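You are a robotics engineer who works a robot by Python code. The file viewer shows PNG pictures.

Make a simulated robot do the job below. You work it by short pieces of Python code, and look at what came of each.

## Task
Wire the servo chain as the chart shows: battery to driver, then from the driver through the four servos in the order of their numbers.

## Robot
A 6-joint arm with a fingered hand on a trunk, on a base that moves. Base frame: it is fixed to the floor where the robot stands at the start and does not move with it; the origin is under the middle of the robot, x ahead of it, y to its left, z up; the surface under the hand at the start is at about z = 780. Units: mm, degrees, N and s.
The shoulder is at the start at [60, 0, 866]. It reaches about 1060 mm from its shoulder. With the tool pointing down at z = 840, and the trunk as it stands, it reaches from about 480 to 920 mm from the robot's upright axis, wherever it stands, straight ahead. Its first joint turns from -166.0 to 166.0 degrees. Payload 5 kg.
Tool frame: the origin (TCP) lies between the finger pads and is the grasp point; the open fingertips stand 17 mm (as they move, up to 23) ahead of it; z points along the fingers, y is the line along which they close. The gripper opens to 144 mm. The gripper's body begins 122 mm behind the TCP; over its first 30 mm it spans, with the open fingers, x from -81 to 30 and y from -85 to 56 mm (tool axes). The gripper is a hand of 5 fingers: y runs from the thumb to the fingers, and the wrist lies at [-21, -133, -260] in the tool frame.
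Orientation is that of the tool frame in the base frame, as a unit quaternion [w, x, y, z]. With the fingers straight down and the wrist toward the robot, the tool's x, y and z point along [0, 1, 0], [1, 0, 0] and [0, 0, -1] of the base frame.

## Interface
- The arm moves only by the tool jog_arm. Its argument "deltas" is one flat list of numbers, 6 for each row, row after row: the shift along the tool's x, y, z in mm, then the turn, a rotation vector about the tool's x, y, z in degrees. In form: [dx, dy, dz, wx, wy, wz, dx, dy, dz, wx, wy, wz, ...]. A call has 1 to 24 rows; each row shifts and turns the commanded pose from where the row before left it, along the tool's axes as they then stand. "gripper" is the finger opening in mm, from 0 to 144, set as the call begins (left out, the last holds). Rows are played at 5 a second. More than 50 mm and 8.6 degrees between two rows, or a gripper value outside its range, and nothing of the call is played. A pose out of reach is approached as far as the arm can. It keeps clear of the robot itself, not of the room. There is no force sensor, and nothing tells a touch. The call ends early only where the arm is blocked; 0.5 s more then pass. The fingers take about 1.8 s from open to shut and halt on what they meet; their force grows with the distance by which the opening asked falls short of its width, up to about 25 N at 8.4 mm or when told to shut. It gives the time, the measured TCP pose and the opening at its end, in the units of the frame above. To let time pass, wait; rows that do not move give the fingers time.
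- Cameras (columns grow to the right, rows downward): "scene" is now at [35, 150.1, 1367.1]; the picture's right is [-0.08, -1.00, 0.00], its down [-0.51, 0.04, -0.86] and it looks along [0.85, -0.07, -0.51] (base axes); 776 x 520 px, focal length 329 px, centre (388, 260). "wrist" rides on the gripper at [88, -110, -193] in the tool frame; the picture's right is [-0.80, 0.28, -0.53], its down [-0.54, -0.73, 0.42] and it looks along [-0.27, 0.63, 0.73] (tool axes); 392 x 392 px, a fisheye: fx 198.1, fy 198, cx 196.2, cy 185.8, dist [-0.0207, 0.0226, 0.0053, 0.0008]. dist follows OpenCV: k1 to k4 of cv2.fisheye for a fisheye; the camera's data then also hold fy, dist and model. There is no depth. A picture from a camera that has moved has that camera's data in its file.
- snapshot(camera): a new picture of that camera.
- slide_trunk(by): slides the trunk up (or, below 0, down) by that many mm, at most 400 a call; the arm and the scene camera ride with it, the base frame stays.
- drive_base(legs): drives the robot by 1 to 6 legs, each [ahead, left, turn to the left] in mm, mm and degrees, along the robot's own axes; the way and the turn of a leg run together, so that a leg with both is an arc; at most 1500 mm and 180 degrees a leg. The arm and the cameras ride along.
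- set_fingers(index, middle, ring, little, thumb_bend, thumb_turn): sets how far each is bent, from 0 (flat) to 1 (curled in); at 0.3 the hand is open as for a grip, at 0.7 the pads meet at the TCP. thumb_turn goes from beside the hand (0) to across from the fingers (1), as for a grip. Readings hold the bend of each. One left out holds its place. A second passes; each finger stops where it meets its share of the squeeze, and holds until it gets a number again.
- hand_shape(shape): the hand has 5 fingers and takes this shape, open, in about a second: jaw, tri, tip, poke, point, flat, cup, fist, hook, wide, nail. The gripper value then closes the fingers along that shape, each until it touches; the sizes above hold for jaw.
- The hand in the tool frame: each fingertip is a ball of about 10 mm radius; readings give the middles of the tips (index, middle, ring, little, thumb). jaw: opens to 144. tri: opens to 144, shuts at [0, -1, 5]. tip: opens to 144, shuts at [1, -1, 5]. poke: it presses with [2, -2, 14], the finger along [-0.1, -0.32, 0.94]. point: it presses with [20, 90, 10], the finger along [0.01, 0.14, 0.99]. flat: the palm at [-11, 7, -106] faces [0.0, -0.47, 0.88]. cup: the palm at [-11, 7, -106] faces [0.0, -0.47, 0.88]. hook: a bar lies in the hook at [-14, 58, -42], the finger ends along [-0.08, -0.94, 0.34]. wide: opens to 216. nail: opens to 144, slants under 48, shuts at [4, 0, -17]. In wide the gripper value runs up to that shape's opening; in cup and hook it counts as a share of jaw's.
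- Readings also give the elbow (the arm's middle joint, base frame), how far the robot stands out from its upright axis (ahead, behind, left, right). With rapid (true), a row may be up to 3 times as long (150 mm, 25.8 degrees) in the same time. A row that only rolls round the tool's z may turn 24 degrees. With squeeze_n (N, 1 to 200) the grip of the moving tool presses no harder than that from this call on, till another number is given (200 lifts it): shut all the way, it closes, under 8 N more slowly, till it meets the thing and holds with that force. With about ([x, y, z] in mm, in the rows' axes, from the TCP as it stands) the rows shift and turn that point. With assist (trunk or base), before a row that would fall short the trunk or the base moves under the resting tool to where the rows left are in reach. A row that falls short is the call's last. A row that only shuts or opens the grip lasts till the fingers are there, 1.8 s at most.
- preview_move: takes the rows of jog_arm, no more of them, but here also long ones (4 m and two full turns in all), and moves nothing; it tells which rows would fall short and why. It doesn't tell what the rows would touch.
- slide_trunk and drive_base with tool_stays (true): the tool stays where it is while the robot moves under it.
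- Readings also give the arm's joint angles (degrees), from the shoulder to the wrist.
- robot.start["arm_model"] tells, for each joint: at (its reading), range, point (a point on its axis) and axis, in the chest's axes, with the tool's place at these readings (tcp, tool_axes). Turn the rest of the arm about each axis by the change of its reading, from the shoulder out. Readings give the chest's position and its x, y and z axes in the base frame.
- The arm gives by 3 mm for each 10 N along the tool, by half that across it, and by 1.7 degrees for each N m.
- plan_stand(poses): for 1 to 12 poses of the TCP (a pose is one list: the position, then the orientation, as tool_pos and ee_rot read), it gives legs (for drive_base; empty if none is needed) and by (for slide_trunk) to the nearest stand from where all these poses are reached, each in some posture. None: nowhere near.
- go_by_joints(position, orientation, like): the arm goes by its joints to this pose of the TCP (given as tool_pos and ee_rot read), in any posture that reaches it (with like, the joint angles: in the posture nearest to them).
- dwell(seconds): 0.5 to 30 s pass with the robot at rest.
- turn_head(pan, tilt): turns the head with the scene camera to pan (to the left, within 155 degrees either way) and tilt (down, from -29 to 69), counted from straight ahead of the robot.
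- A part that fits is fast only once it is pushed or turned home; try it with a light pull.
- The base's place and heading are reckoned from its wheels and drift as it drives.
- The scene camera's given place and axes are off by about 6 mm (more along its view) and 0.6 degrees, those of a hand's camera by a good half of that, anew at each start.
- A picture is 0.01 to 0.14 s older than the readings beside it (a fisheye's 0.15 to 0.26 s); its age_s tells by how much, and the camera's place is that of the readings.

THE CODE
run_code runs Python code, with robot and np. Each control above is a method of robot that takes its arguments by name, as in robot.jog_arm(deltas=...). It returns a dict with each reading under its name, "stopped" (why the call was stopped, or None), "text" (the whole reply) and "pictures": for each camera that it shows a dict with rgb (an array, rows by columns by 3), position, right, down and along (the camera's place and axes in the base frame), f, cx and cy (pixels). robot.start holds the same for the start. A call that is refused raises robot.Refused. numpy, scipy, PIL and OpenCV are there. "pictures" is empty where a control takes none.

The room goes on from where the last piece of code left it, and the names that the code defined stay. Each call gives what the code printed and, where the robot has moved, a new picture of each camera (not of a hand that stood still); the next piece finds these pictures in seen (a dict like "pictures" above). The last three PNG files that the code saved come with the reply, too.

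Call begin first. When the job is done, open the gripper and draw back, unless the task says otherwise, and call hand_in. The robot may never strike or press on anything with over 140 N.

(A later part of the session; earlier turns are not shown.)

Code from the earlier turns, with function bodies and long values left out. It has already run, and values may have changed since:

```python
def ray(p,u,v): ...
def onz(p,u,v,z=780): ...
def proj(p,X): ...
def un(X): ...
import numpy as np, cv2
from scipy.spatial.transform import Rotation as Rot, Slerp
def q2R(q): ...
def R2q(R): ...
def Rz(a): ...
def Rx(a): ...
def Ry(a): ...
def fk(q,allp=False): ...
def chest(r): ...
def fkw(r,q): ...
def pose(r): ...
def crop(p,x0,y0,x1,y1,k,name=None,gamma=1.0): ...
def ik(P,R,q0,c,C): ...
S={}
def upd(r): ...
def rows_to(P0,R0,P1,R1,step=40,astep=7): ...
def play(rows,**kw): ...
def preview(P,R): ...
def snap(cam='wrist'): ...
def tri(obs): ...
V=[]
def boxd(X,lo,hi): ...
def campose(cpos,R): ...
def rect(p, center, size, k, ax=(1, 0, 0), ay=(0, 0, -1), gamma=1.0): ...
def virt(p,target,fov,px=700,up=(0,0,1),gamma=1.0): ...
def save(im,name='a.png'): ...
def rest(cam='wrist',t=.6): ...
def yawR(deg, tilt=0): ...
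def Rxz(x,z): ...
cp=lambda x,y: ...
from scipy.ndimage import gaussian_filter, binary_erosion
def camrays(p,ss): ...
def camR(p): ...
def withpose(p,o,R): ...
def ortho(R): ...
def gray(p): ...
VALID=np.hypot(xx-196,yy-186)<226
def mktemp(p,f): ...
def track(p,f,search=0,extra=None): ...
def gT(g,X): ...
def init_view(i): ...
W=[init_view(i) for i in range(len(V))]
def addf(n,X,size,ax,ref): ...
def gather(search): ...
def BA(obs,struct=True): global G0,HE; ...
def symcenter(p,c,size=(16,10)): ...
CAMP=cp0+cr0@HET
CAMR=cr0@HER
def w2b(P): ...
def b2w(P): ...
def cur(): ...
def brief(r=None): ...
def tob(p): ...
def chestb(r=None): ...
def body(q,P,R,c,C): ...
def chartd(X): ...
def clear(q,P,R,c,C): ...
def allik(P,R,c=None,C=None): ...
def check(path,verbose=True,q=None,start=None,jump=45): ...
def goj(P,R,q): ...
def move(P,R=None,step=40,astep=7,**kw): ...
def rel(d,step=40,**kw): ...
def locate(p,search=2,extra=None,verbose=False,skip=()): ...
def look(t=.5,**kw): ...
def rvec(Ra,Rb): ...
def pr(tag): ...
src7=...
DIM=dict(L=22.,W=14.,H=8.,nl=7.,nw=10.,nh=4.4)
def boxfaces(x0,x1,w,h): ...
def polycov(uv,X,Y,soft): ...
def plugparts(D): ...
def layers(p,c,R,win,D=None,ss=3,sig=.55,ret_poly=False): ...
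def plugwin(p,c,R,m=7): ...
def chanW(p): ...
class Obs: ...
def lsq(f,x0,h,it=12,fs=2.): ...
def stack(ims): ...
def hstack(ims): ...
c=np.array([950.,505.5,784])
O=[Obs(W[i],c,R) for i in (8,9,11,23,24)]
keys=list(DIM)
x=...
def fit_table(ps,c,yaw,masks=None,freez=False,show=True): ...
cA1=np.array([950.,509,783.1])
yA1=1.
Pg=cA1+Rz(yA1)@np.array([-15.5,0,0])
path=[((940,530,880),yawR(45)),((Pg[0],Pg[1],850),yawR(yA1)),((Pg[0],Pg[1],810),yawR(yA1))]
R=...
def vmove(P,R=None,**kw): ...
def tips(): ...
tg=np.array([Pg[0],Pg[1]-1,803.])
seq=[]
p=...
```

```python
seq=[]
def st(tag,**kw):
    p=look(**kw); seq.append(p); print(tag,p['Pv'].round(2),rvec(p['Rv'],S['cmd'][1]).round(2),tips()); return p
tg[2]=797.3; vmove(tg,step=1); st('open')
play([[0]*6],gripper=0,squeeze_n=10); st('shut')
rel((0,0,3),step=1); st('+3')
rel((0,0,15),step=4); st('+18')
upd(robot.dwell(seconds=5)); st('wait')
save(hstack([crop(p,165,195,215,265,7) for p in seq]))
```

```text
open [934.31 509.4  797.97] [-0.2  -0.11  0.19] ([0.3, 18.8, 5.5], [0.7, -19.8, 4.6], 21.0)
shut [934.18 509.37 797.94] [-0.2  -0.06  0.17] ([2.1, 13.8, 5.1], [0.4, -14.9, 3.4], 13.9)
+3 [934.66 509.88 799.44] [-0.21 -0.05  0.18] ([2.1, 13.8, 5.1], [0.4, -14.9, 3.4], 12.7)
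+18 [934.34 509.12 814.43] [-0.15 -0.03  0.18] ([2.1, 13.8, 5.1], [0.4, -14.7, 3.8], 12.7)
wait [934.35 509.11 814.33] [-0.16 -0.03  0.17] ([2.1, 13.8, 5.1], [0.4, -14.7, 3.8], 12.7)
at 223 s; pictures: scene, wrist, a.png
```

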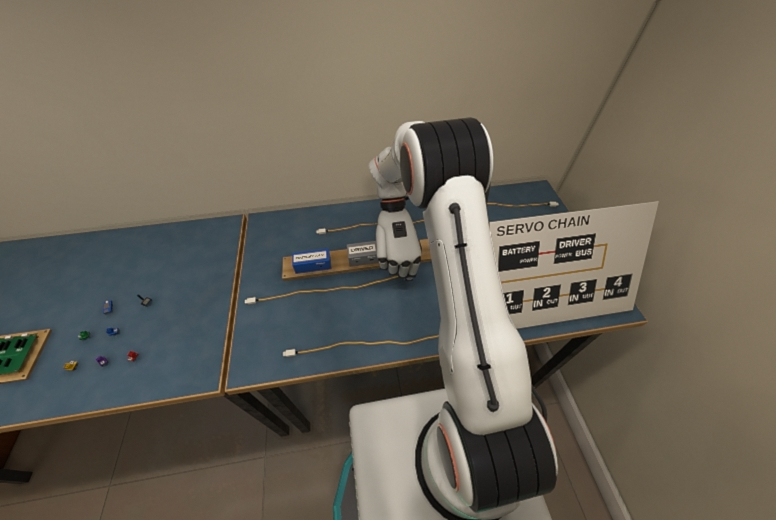

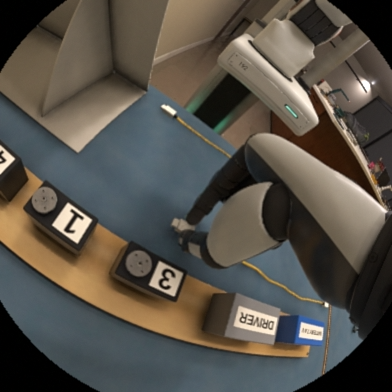

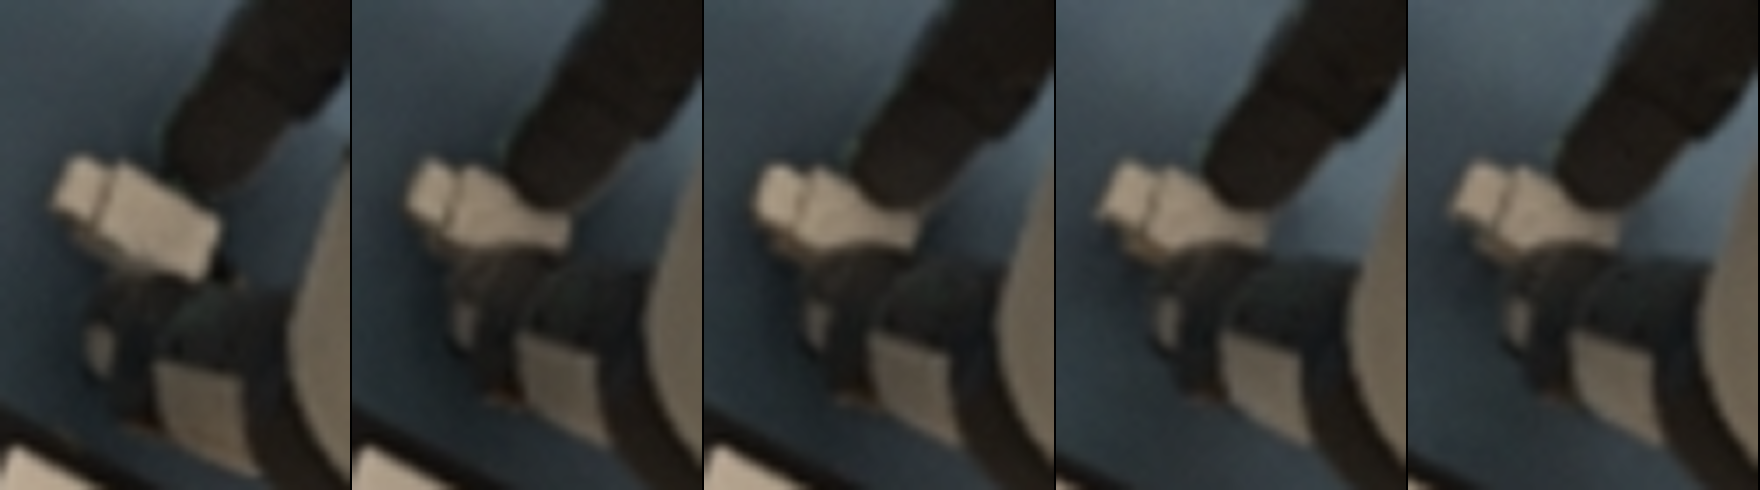

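```python
src8='''
def handcam(p): return withpose(p,CAMP,CAMR)   # picture in the tool frame
FZ=np.diag([1.,-1,-1])  # plug axes in the tool frame for an upright grip
def fingermask(fi,ft,grow=1.0):
    pc=handcam(V[0]); m=np.zeros((392*4,392*4),np.uint8); fi=np.array(fi,float); ft=np.array(ft,float)
    def seg(a,b,r0,r1):
        for t in np.linspace(0,1,12):
            X=a+(b-a)*t; uv=proj(pc,X)[0]; r=(r0+(r1-r0)*t)/np.linalg.norm(X-CAMP)*198+grow
            cv2.circle(m,(int(uv[0]*4*16),int(uv[1]*4*16)),int(r*4*16),1,-1,cv2.LINE_8,4)
    seg(fi,fi+[2,16,-19],9,10); seg(fi+[2,16,-19],fi+[6,30,-56],10,11)
    seg(ft,ft+[0,-17,-29],10.3,14); seg(ft+[0,-17,-29],ft+[0,-33,-80],14,17)
    return m.reshape(392,4,392,4).mean((1,3))>.4
'''
exec(src8)
fi,ft,_=tips(); M=fingermask(fi,ft,0)
im=crop(seq[1],165,195,215,265,12,gamma=.6); mm=cv2.resize(M[195:265,165:215].astype(np.uint8),None,fx=12,fy=12,interpolation=cv2.INTER_NEAREST)
cv2.drawContours(im,cv2.findContours(mm,cv2.RETR_LIST,cv2.CHAIN_APPROX_NONE)[0],-1,(255,0,0),1)
save(im,'a.png')
M=fingermask(fi,ft,1.2)
c1,y1=fit_table([seq[0]],cA1,1,[fingermask([0.3, 18.8, 5.5], [0.7, -19.8, 4.6],1)])
c1,y1=fit_table([seq[1]],cA1,1,[M])
print(seq[1]['Rv'].T@(c1-seq[1]['Pv']))
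```

```text
fit [950.41 508.93 783.1    1.05] rms 5.6
fit [950.59 509.82 783.1    2.74] rms 6.8
[16.40035731 -0.16248196 14.85923087]
at 223 s; pictures: a.png, f.png
```

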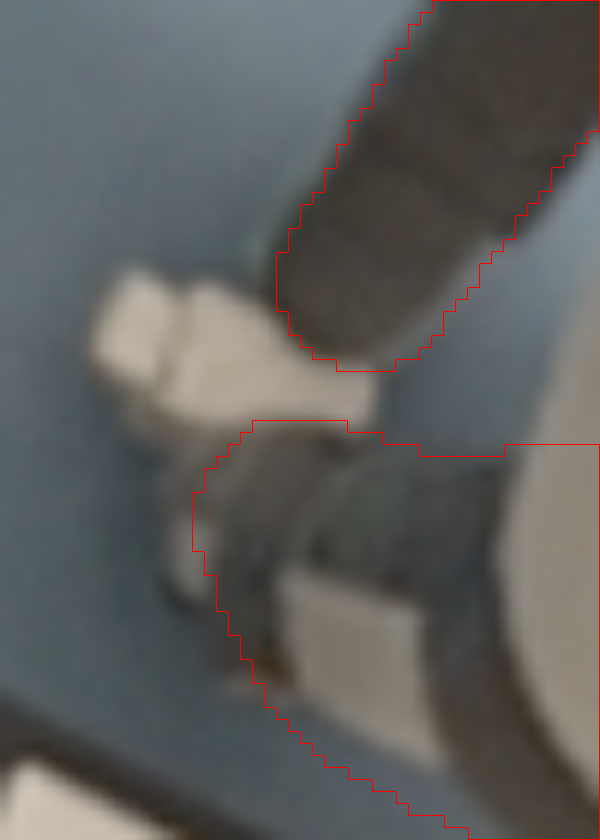

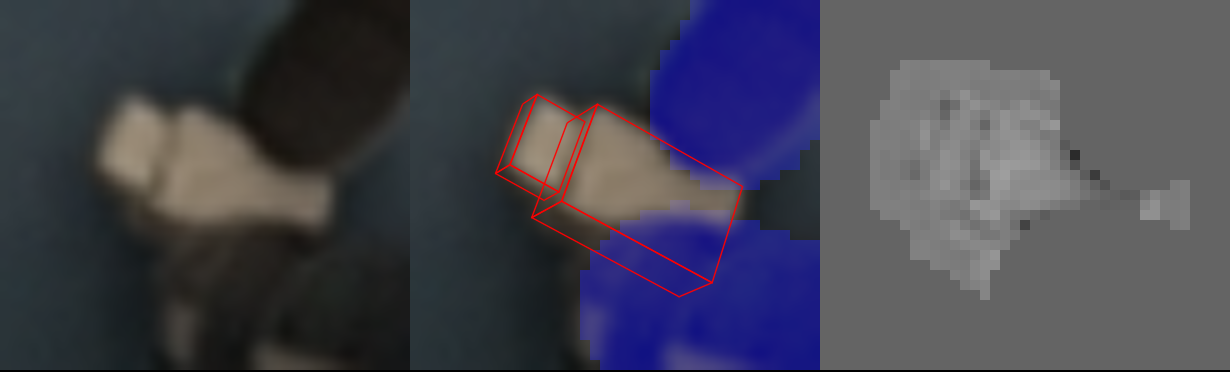

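```python
src9='''
FOFF=np.array([2.,0,0])
def fmask(grow=1.0):
    fi,ft,_=tips(); return fingermask(np.array(fi)+FOFF,np.array(ft)+FOFF,grow)
def hpose(G,x):
    dR=Rot.from_rotvec(np.radians(G['R']@x[3:])).as_matrix()
    return G['K']+dR@(G['c']-G['K'])+G['R']@x[:3], dR@G['R']
def setgrip(p,c,yaw,back=14.5):
    G=dict(c=p['Rv'].T@(c-p['Pv']),R=p['Rv'].T@Rz(yaw)); 
    G['K']=G['c']+G['R']@np.array([-back,0,4]); G['x']=np.zeros(6); return G
def fit_hand(p,G,M,sig=(1,.5,.15,2,8,3),show=None,pr=True):
    pc=handcam(p); x=G['x'].copy(); sig=np.array(sig,float)
    for it in range(3):
        o=Obs(pc,*hpose(G,x),M)
        x,r_,cov=lsq(lambda x:np.r_[o.res(*hpose(G,x))/10,x/sig],x,[.15]*3+[.8]*3)
    G['x']=x; c,R=hpose(G,x); G['tip']=c+R[:,0]*7
    if show is not None: show.append(o.show(c,R,10))
    if pr: print('  hand',x.round(2),'tip',G['tip'].round(2),'rms',(r_[:-6].std()*10).round(1))
    return c,R
'''
exec(src9)
M=fmask(1.0)
c1,y1=fit_table([seq[1]],cA1,1,[M],show=False)
G=setgrip(seq[1],c1,y1); sh=[]
for p in seq[1:]: fit_hand(p,G,M)
seq=[]
path=[((935,490,835),yawR(0)),((950,470,835),yawR(45)),((960,480,835),yawR(90)),((960,450,950),yawR(90))]
if check(path):
    for P,R in path:
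        vmove(P,R,step=12,astep=5); p=st('c'); fit_hand(p,G,M,show=sh)
save(stack(sh))
```

```text
fit [950.6  509.85 783.1    1.9 ] rms 6.4
  hand [ 0.02  0.04  0.01 -1.19 -0.19  0.21] tip [23.45 -0.32 14.78] rms 6.4
  hand [ 0.59  0.61 -0.03  0.98 -0.04  1.53] tip [23.99 -1.54 14.87] rms 7.8
  hand [ 1.23  1.45 -0.05  1.46 -3.37 -0.74] tip [24.83 -1.56 13.65] rms 7.6
  hand [ 1.34  1.39 -0.04  1.57 -3.83 -0.64] tip [24.96 -1.53 13.46] rms 7.6
  [935. 490. 835.] q [ -2.  43.  90. -30. 101. 150.] err 0.0 jump 5
  [950. 470. 835.] q [-10.  35. 105. -46.  87. 132.] err 0.0 jump 5
  [960. 480. 835.] q [-14.  26. 121. -63.  63. 122.] err 0.0 jump 5
  [960. 450. 950.] q [-15.   8. 125. -61.  76. 107.] err 0.0 jump 9
  {'table': (83, 'knuckles'), 'board': (51, 'palm'), 'wall': (182, 'fore'), 'rwall': (505, 'cam'), 'chart': (66, 'knuckles')} True
c [934.79 491.16 834.11] [-0.09 -0.09  0.18] ([1.6, 11.6, 5.5], [-0.3, -12.2, 4.1], 2.4)
  hand [-1.110e+00 -6.000e-02  2.000e-02  1.040e+00  2.013e+01  7.810e+00] tip [19.38 -3.09 21.94] rms 31.9
c [950.05 471.24 835.24] [-0.17  0.08  0.14] ([2.5, 6.4, 6.1], [-0.6, -9.3, 4.0], 0.0)
  hand [ 11.01  -2.34   0.07  -3.61 -54.48 -26.83] tip [26.68 10.79 -3.92] rms 12.6
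c [960.86 480.44 834.94] [0.13 0.04 0.13] ([2.5, 6.4, 6.1], [-0.6, -9.3, 4.0], 0.0)
  hand [ 16.91 -13.53   0.69 -28.19 -41.24 -66.7 ] tip [24.91 29.95 -2.71] rms 24.5
c [960.84 449.76 950.57] [0.14 0.04 0.09] ([2.5, 6.4, 6.1], [-0.6, -9.3, 4.0], 0.0)
  hand [  13.54  -29.      0.4  -101.5   -30.72  -41.04] tip [30.45 32.35 -5.32] rms 27.7
at 234 s; pictures: scene, wrist, a.png
```

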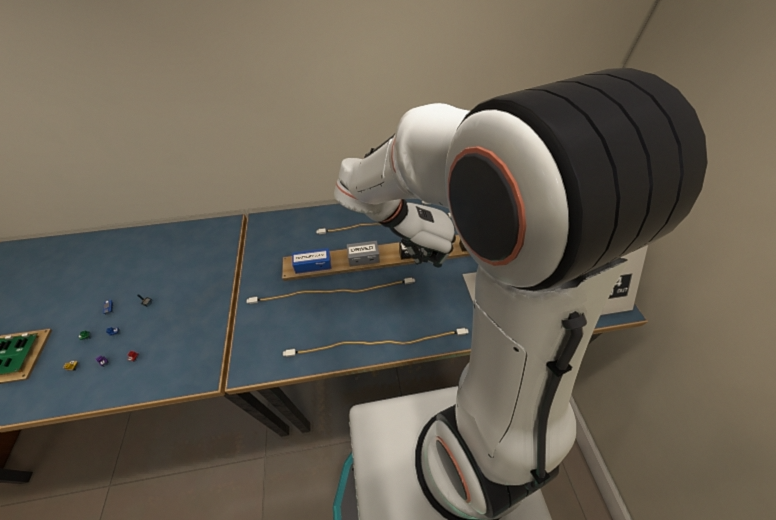

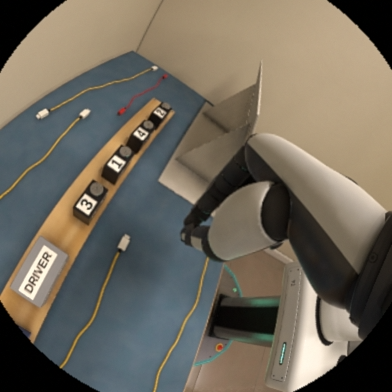

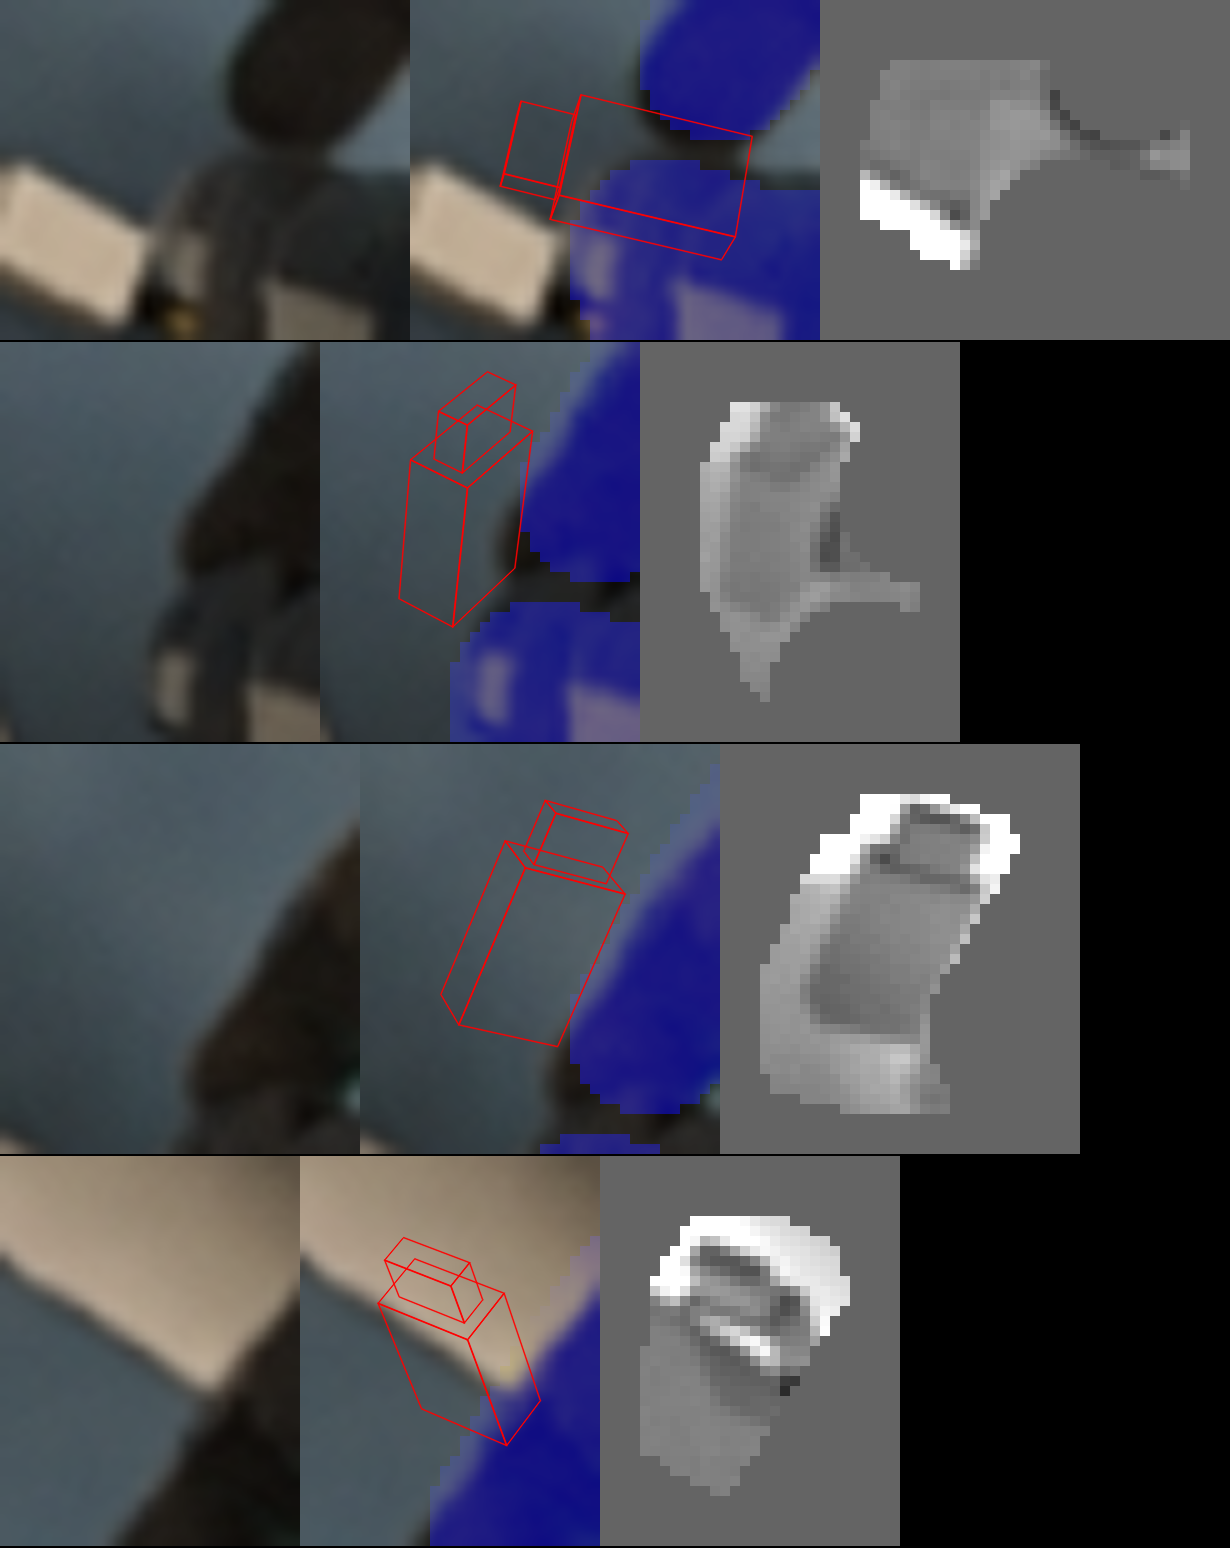

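```python
upd(robot.hand_shape(shape='nail')); play([[0]*6],gripper=26,squeeze_n=200)
p=look()
def topview(p,c,size,k=3,z=785,grid=50):
    im=rect(p,(c[0],c[1],z),size,k,ay=(0,-1,0),gamma=.8)
    for u in range(int(np.ceil((c[0]-size[0]/2)/grid))*grid,int(c[0]+size[0]/2),grid):
        for n in range(int(np.ceil((c[1]-size[1]/2)/grid))*grid,int(c[1]+size[1]/2),grid):
            x,y=int((u-c[0]+size[0]/2)*k),int((c[1]+size[1]/2-n)*k); cv2.drawMarker(im,(x,y),(255,0,0),cv2.MARKER_CROSS,6,1)
            if u%(2*grid)==0 and n%(2*grid)==0: cv2.putText(im,'%d,%d'%(u,n),(x+3,y-3),0,.4,(255,255,255),1)
    return im
path=[((800,450,900),yawR(120)),((620,500,880),yawR(180))]
if check(path):
    for P,R in path: move(P,R,step=30,astep=7)
    p=look(); save(topview(p,(560,480),(300,300),3))
```

```text
[800. 450. 900.] q [-35.  14. 126. -65.  64. 111.] err 0.0 jump 6
  [620. 500. 880.] q [-41.  21. 120. -76.  29.  94.] err 0.0 jump 6
  {'table': (128, 'knuckles'), 'board': (65, 'knuckles'), 'wall': (281, 'knuckles'), 'rwall': (542, 'upper'), 'chart': (101, 'knuckles')} True
at 242 s; pictures: scene, wrist, a.png
```

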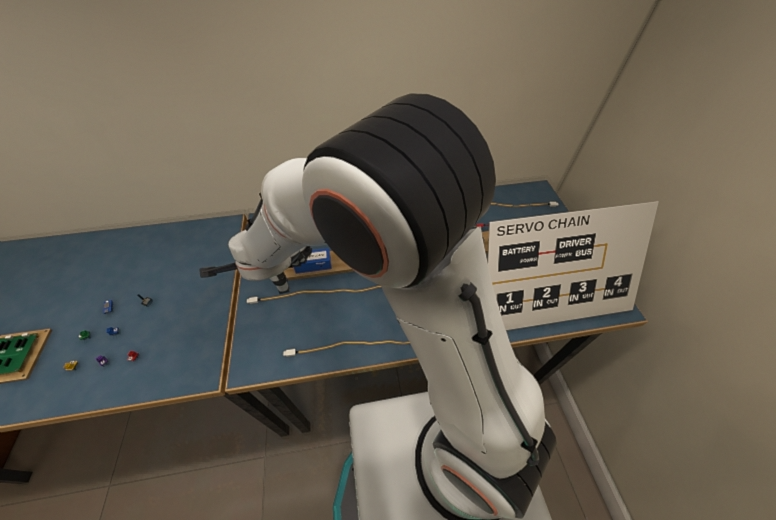

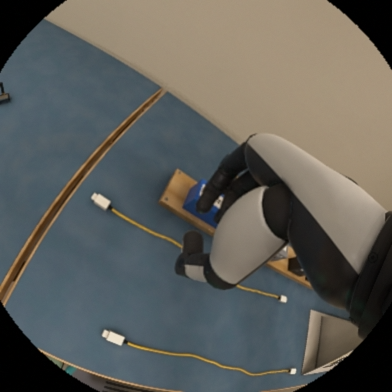

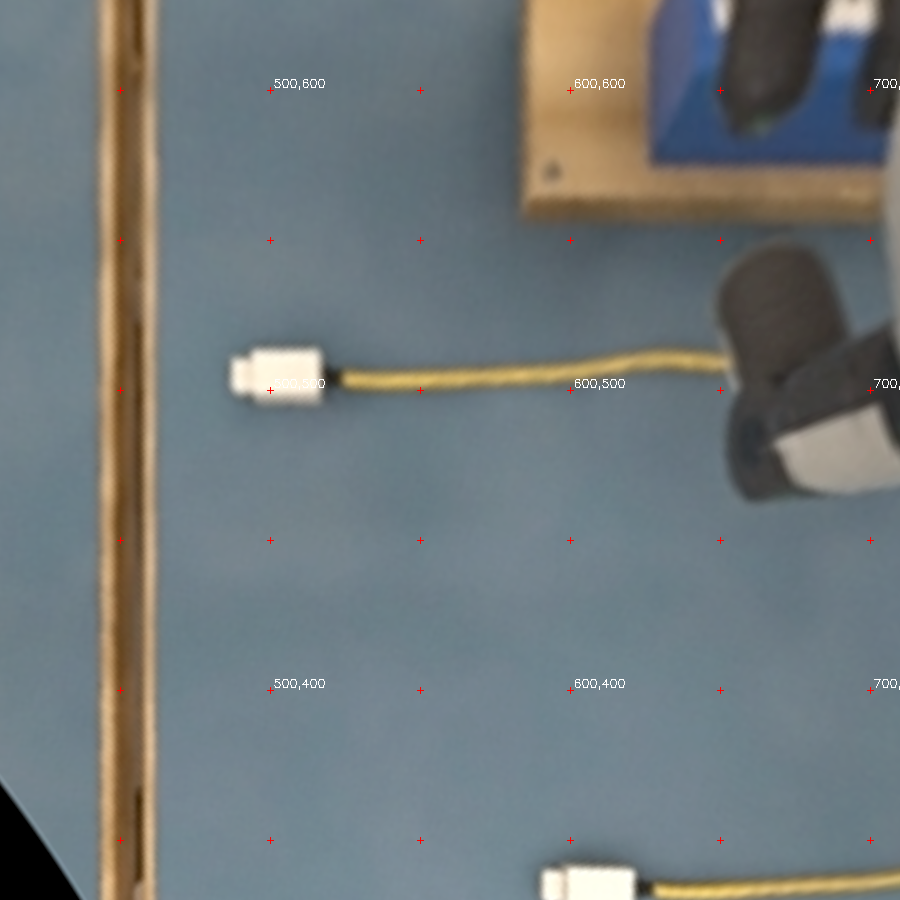

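```python
cA0,yA0=fit_table([p],(494,504,783.1),180,show=False)
R=yawR(yA0); PIN=np.array([6.,-.5,0])
tg=cA0+Rz(yA0)@np.array([-14,0,0])-R@PIN; tg[2]=800
seq=[]
if check([(tg+[0,0,30],R),(tg,R),(tg-[0,0,25],R)]):
    move(tg+[0,0,30],R,step=25); move(tg,R,step=10); p=st('pre'); S['bias']=p['Pv']-S['cmd'][0]
    cA0,yA0=fit_table([p],cA0,yA0,[fmask(3)])
    tg=cA0+Rz(yA0)@np.array([-14,0,0])-R@PIN
    for z in [782,778,776.5,775,774,773]:
        tg[2]=z; vmove(tg,step=3); p=st(z)
        if p['Pv'][2]-z>1.5: break
save(hstack([crop(p,165,190,225,270,4.4,gamma=.7) for p in seq]))
```

```text
fit [494.44 505.19 783.1  179.99] rms 4.6
  [514. 506. 830.] q [-49.  35. 105. -74.  35.  96.] err 0.0 jump 8
  [514. 506. 800.] q [-49.  39. 104. -79.  33. 102.] err 0.0 jump 6
  [514. 506. 775.] q [-49.  42. 104. -83.  33. 107.] err 0.0 jump 5
  {'table': (23, 'knuckles'), 'board': (11, 'knuckles'), 'wall': (275, 'knuckles'), 'rwall': (544, 'upper'), 'chart': (354, 'upper')} True
pre [514.57 506.37 799.54] [ 0.04  0.1  -0.09] ([3.7, 23.4, -16.6], [3.0, -24.1, -17.7], 25.9)
fit [493.41 503.34 783.1  179.97] rms 4.1
782 [513.13 504.32 782.61] [ 0.03  0.04 -0.11] ([3.7, 23.4, -16.6], [3.0, -24.1, -17.7], 25.9)
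778 [512.87 504.21 779.63] [ 0.06  0.06 -0.06] ([3.7, 23.4, -16.6], [3.0, -24.1, -17.7], 25.9)
at 249 s; pictures: scene, wrist, f.png, a.png
```

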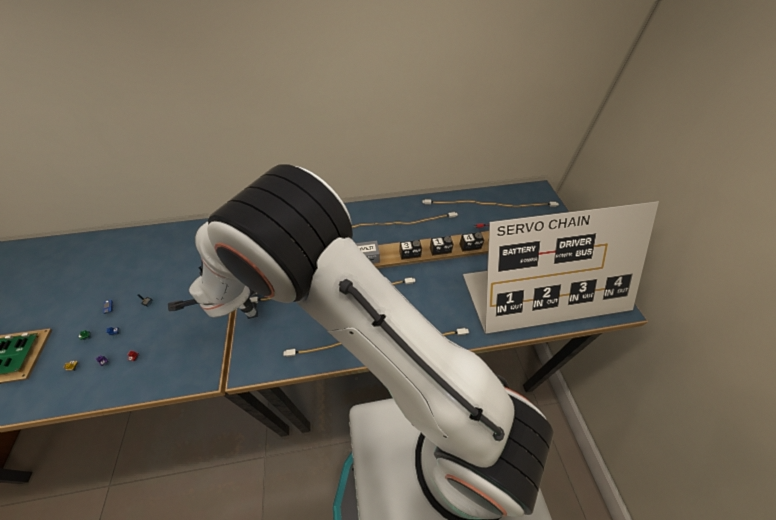

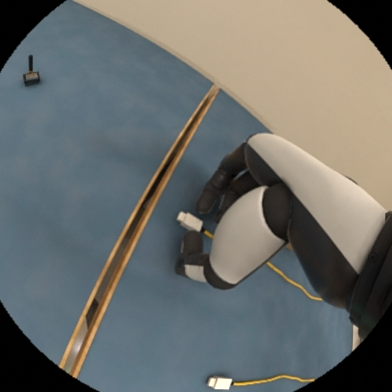

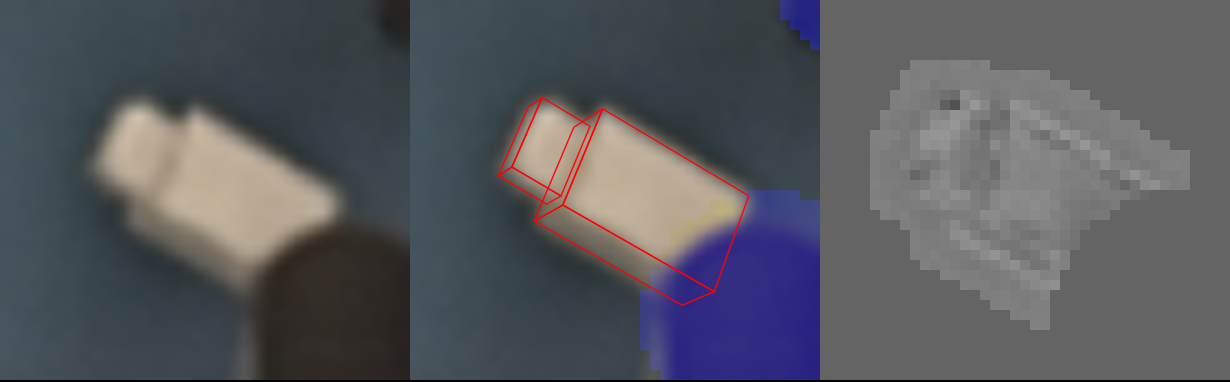

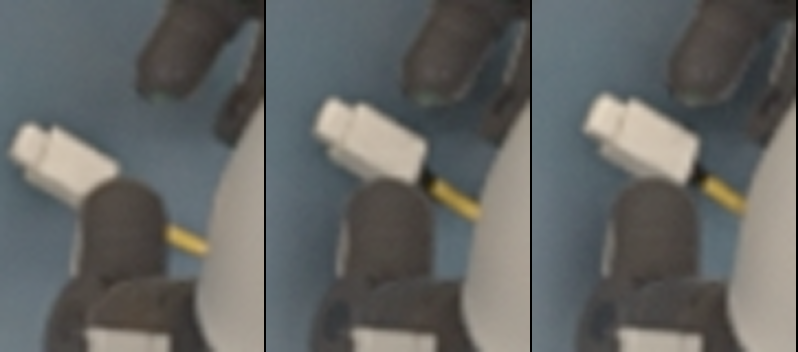

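```python
seq=[]
f0=np.array(tips()[:2])
for z in [776,775,774,773,772]:
    tg[2]=z; vmove(tg,step=3); p=st(z)
    c_,y_=fit_table([p],cA0,yA0,[fmask(2)],show=False); print('   in tool',(p['Rv'].T@(c_-p['Pv'])).round(2))
    if np.abs(np.array(tips()[:2])-f0).max()>1.2: break
save(hstack([crop(p,165,190,225,270,5,gamma=.7) for p in seq]))
```

```text
776 [513.46 504.6  778.05] [ 0.06 -0.01 -0.02] ([3.7, 23.4, -16.6], [3.0, -24.1, -17.7], 25.9)
fit [494.65 504.93 783.1  180.28] rms 6.6
   in tool [18.81  0.33 -5.06]
775 [511.6  503.73 776.99] [ 0.03 -0.01 -0.12] ([3.7, 23.4, -16.6], [3.0, -24.1, -17.7], 25.9)
fit [493.88 504.39 783.1  180.26] rms 5.8
   in tool [17.71  0.62 -6.11]
774 [513.25 503.87 774.95] [ 0.11 -0.02 -0.11] ([3.7, 23.4, -16.6], [3.0, -24.1, -17.7], 25.9)
fit [494.08 504.58 783.1  180.33] rms 6.7
   in tool [19.17  0.68 -8.15]
773 [512.   503.96 774.99] [ 0.11  0.09 -0.07] ([3.3, 22.4, -15.8], [3.0, -25.0, -18.1], 25.9)
fit [494.2  504.25 783.1  180.49] rms 6.4
   in tool [17.81  0.28 -8.08]
772 [512.43 504.72 775.6 ] [ 0.1   0.14 -0.05] ([3.3, 22.4, -15.8], [3.0, -25.0, -18.1], 25.9)
fit [494.54 505.59 783.1  180.54] rms 7.1
   in tool [17.91  0.86 -7.46]
at 254 s; pictures: scene, wrist, a.png
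```

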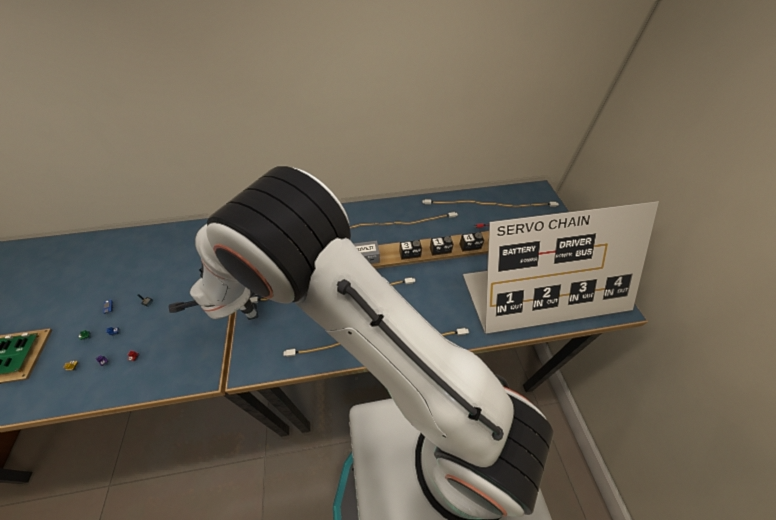

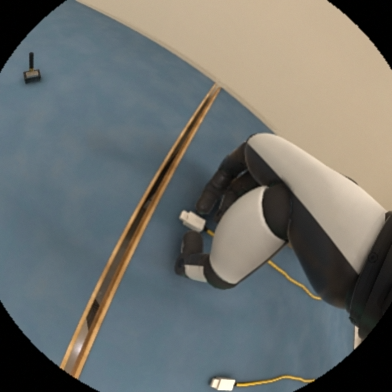

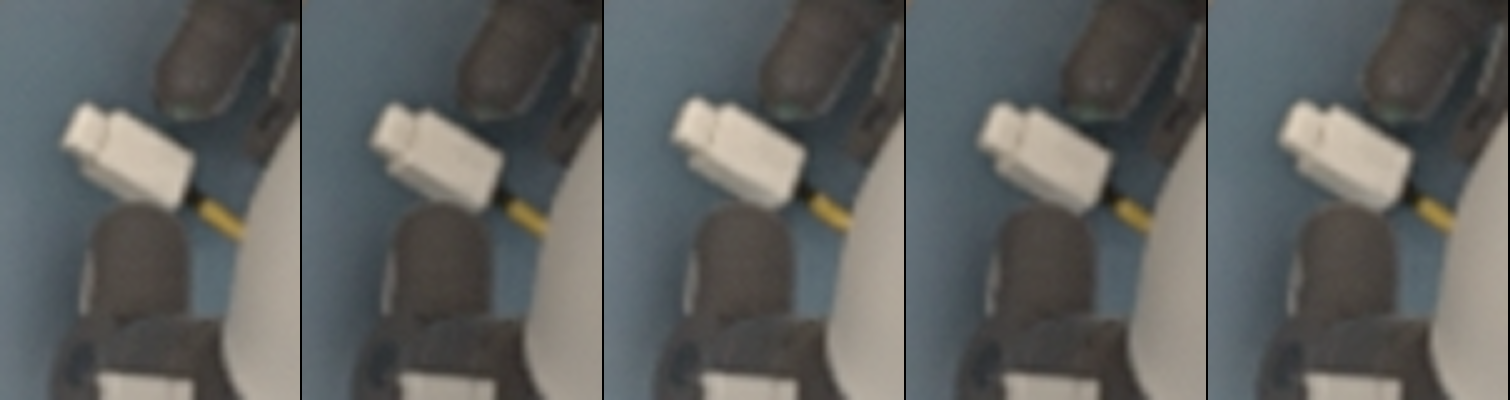

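```python
seq=[]
tg[2]=773; vmove(tg,step=3)
play([[0]*6],gripper=0,squeeze_n=5); st('shut')
for dz in (4,8,16,24):
    rel((0,0,dz),step=8); st('up')
    if S['r']['finger_gap']<8: break
save(hstack([crop(p,165,190,225,270,6,gamma=.7) for p in seq]))
```

```text
shut [514.18 504.22 774.91] [ 0.08  0.04 -0.1 ] ([3.6, 14.3, -14.7], [3.1, -16.8, -19.0], 9.6)
up [512.18 503.68 777.84] [ 0.05  0.05 -0.06] ([3.6, 14.3, -14.7], [3.1, -16.8, -19.0], 9.2)
up [513.3  502.6  785.92] [-0.01 -0.01 -0.07] ([3.6, 14.3, -14.7], [3.1, -16.8, -19.0], 9.2)
up [512.33 504.02 801.87] [ 0.06  0.17 -0.09] ([3.6, 14.3, -14.7], [3.1, -16.8, -19.0], 9.2)
up [513.52 504.39 826.06] [ 0.02 -0.01 -0.06] ([3.6, 14.3, -14.7], [3.1, -16.8, -19.0], 9.2)
at 261 s; pictures: scene, wrist, a.png
```

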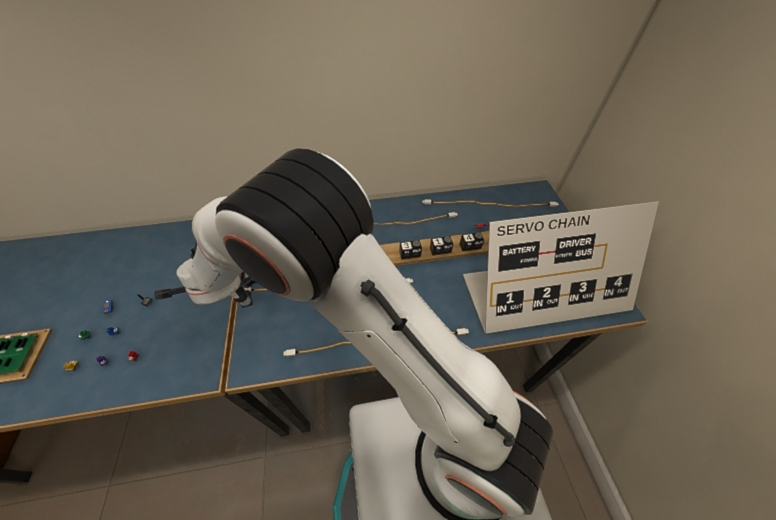

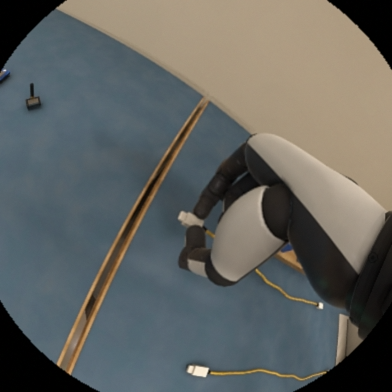

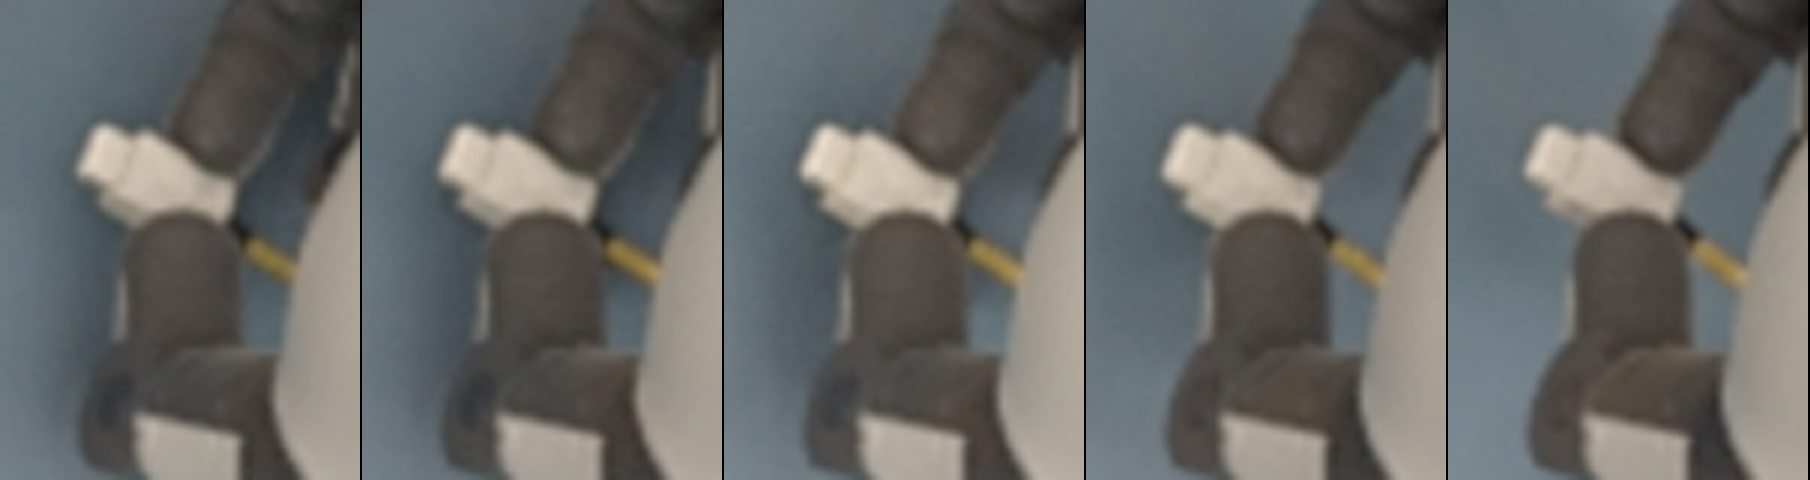

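```python
src10='''
def fmask(grow=1.0):
    fi,ft,_=tips(); fi=np.array(fi); ft=np.array(ft)
    if S['r']['shape']!='nail' and fi[2]>-8: return fingermask(fi+FOFF,ft+FOFF,grow)
    fi=fi+FOFF; ft=ft+FOFF
    pc=handcam(V[0]); m=np.zeros((392*4,392*4),np.uint8)
    def seg(a,b,r0,r1):
        for t in np.linspace(0,1,12):
            X=a+(b-a)*t; uv=proj(pc,X)[0]; r=(r0+(r1-r0)*t)/np.linalg.norm(X-CAMP)*198+grow
            cv2.circle(m,(int(uv[0]*64),int(uv[1]*64)),int(r*64),1,-1,cv2.LINE_8,4)
    seg(fi,fi+[2,28,-7],9,10); seg(fi+[2,28,-7],fi+[6,48,-38],10,11)
    seg(ft,ft+[0,-34,-9],10.3,11); seg(ft+[0,-34,-9],ft+[0,-40,-60],13,17)
    return m.reshape(392,4,392,4).mean((1,3))>.4
'''
exec(src10)
M=fmask(1.0); sh=[]
pz=dict(seq[0]); 
c1,y1=fit_table([seq[0]],cA0,180,[M],show=False)
G=setgrip(seq[0],c1,y1,13); print(G['c'])
for p in seq: fit_hand(p,G,M)
seq=[]
upd(robot.dwell(seconds=15)); p=st('wait'); fit_hand(p,G,M,show=sh)
for P,R in [((540,470,815),yawR(180)),((560,440,815),yawR(150)),((600,440,815),yawR(110)),((620,460,815),yawR(90))]:
    if not check([(P,R)],False): break
    vmove(P,R,step=10,astep=5); p=st('c')
    if S['r']['finger_gap']<6: break
    fit_hand(p,G,M,show=sh)
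save(stack(sh))
```

```text
fit [494.48 503.1  783.1  180.39] rms 8.4
[19.70161959 -1.15335677 -8.1838834 ]
  hand [ 0.18  0.11 -0.01 -2.45  1.61 -0.6 ] tip [26.76 -0.94 -7.62] rms 8.3
  hand [ 0.3   0.37  0.04 -2.07  0.14 -0.1 ] tip [26.99 -1.41 -8.17] rms 7.4
  hand [ 0.12  0.48  0.02 -2.12 -1.55  0.49] tip [26.92 -1.73 -8.75] rms 7.7
  hand [ 0.2   0.54  0.02 -1.72 -3.17  1.16] tip [27.08 -2.06 -9.31] rms 8.0
  hand [ 0.08  0.56 -0.02 -1.56 -4.81  1.83] tip [27.03 -2.33 -9.85] rms 7.5
wait [513.49 504.42 826.16] [ 0.02 -0.   -0.05] ([4.2, 14.1, -15.6], [3.1, -16.8, -19.0], 8.0)
  hand [ 0.41  1.13 -0.01 -1.43 -5.9   0.96] tip [ 27.41  -2.61 -10.25] rms 8.7
c [539.8  469.05 816.13] [ 0.04  0.04 -0.09] ([4.2, 14.1, -15.6], [3.1, -16.8, -19.0], 8.0)
  hand [ 0.51  1.17  0.09 -1.13 -4.36  0.17] tip [27.45 -2.38 -9.8 ] rms 8.5
c [560.46 441.41 815.63] [ 0.08  0.   -0.09] ([4.2, 14.1, -15.6], [3.1, -16.8, -19.0], 8.0)
  hand [ 0.64  0.91 -0.01 -1.53 -0.73 -1.1 ] tip [27.38 -1.64 -8.43] rms 8.2
c [600.27 439.95 815.02] [ 0.19 -0.13 -0.05] ([4.2, 14.1, -15.6], [3.1, -16.8, -19.0], 8.0)
  hand [  2.71   0.84  -0.06   1.51 -24.77  13.4 ] tip [ 28.65  -6.74 -16.85] rms 6.3
c [619.11 459.69 816.44] [-0.19 -0.06  0.27] ([4.2, 14.1, -15.6], [3.1, -16.8, -19.0], 8.0)
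  hand [ 0.34  0.92  0.04 -1.5  -4.25  1.34] tip [27.27 -2.52 -9.71] rms 9.4
at 286 s; pictures: scene, wrist, a.png
```

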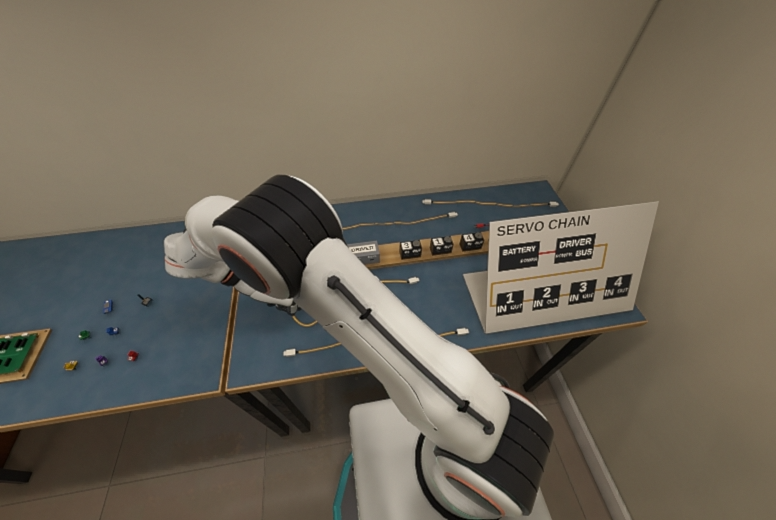

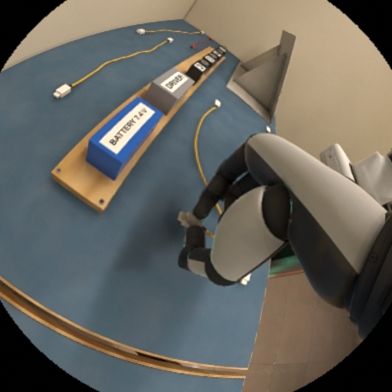

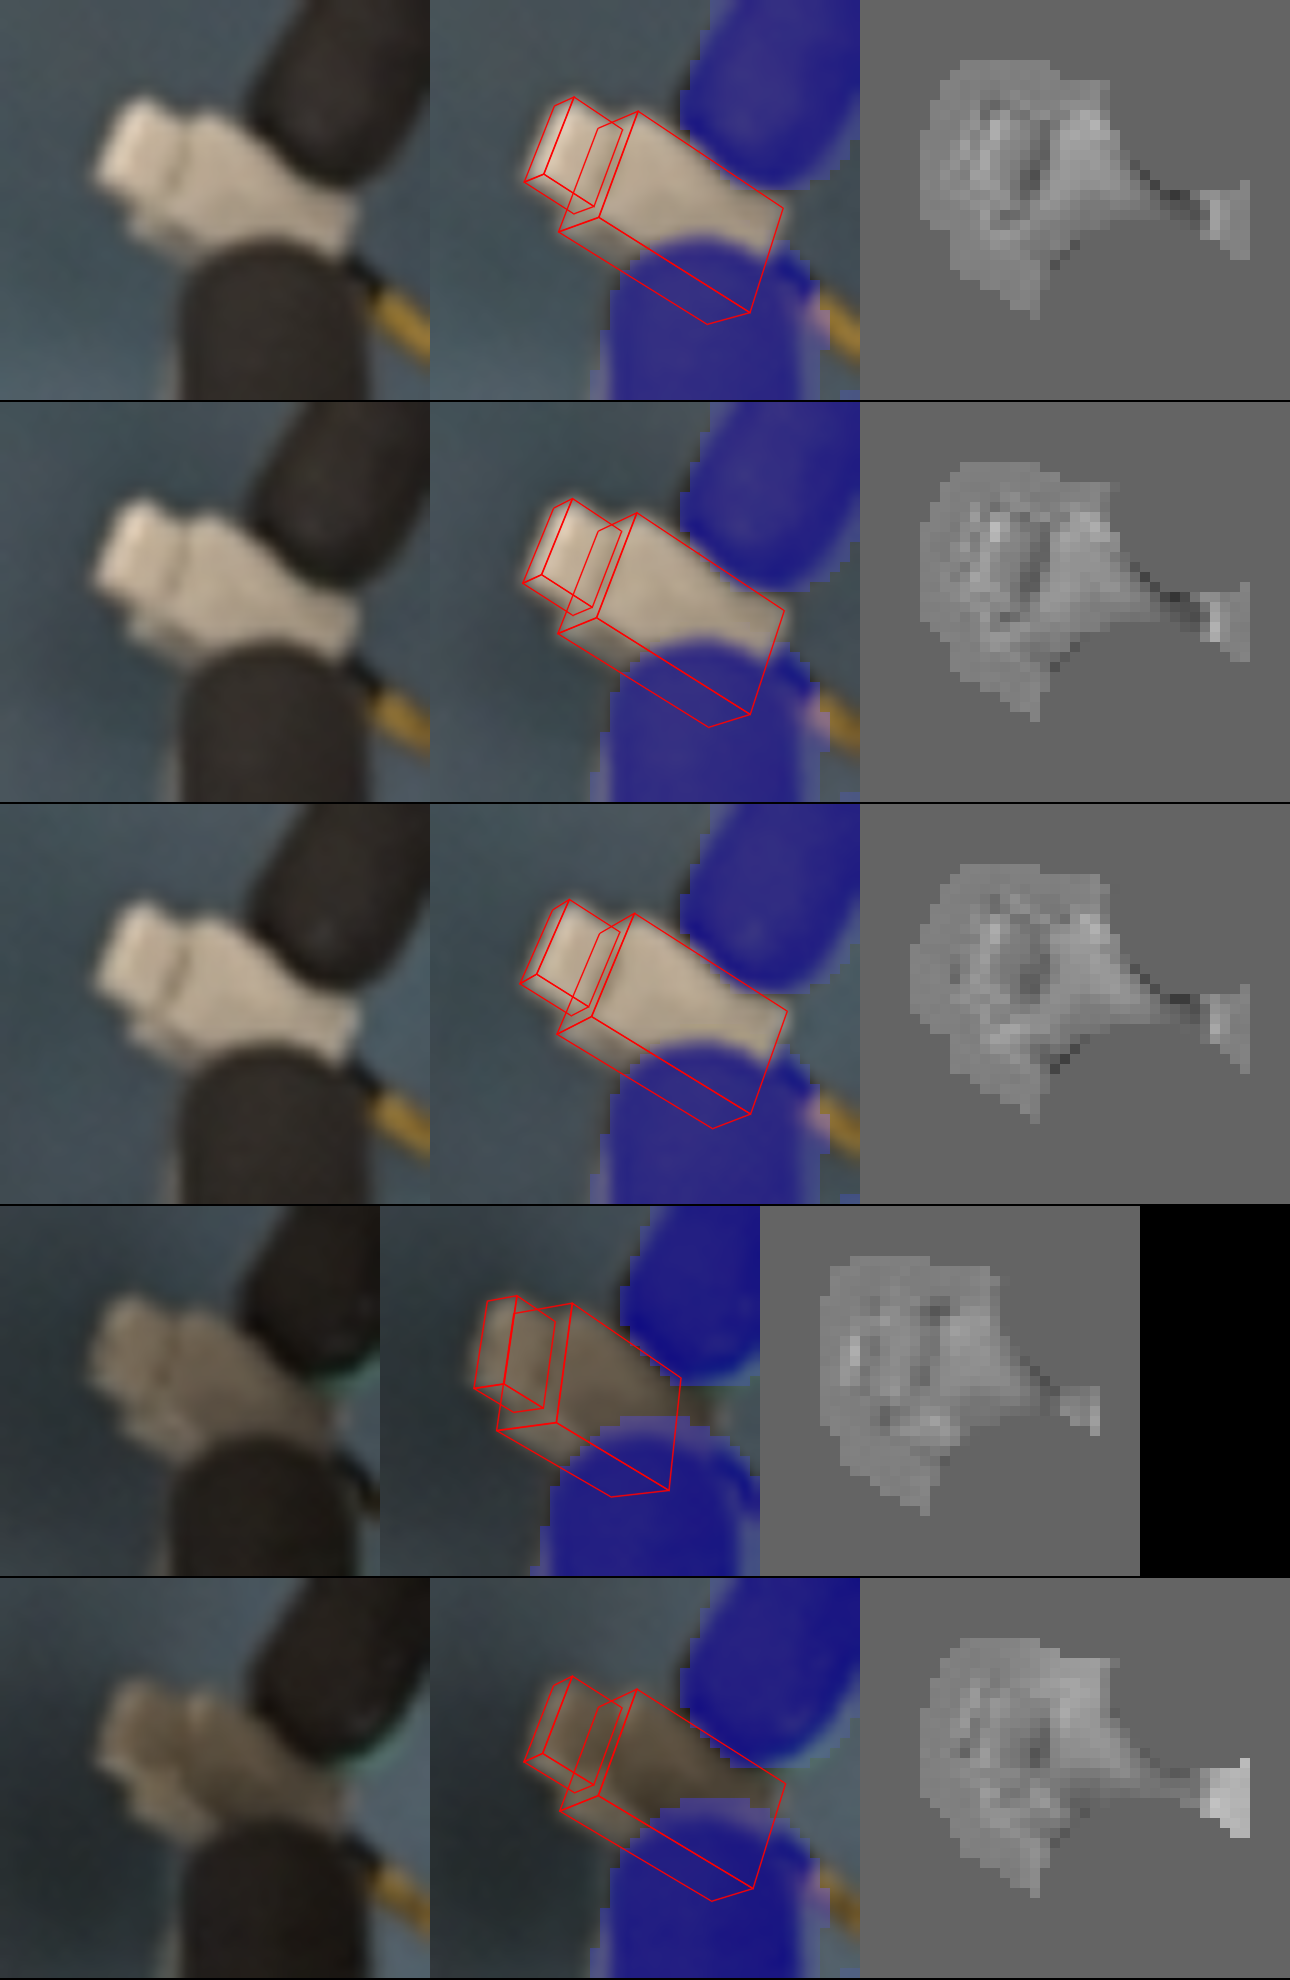

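```python
def held(th=6): return S['r']['finger_gap']>th
def carry(path,step=12,astep=5,**kw):
    if not check([(np.array(P,float)-S['bias'],R) for P,R in path],False): print('refused'); return False
    for P,R in path:
        vmove(P,R,step=step,astep=astep,**kw)
        if not held(S.get('th',6)): print('LOST',S['r']['finger_gap']); return False
    return True
S['bias']=np.zeros(3)
ok=carry([((600,440,812),yawR(130)),((560,410,805),yawR(180)),((508,400,800),yawR(185))])
if ok:
    vmove((508,400,777),step=5); play([[0]*6],gripper=28); rel((0,0,30),step=10)
    move((640,430,960),yawR(120),step=30); p=look()
    save(topview(p,(780,450),(700,330),2.4)); 
```

```text
at 299 s; pictures: scene, wrist, a.png
```

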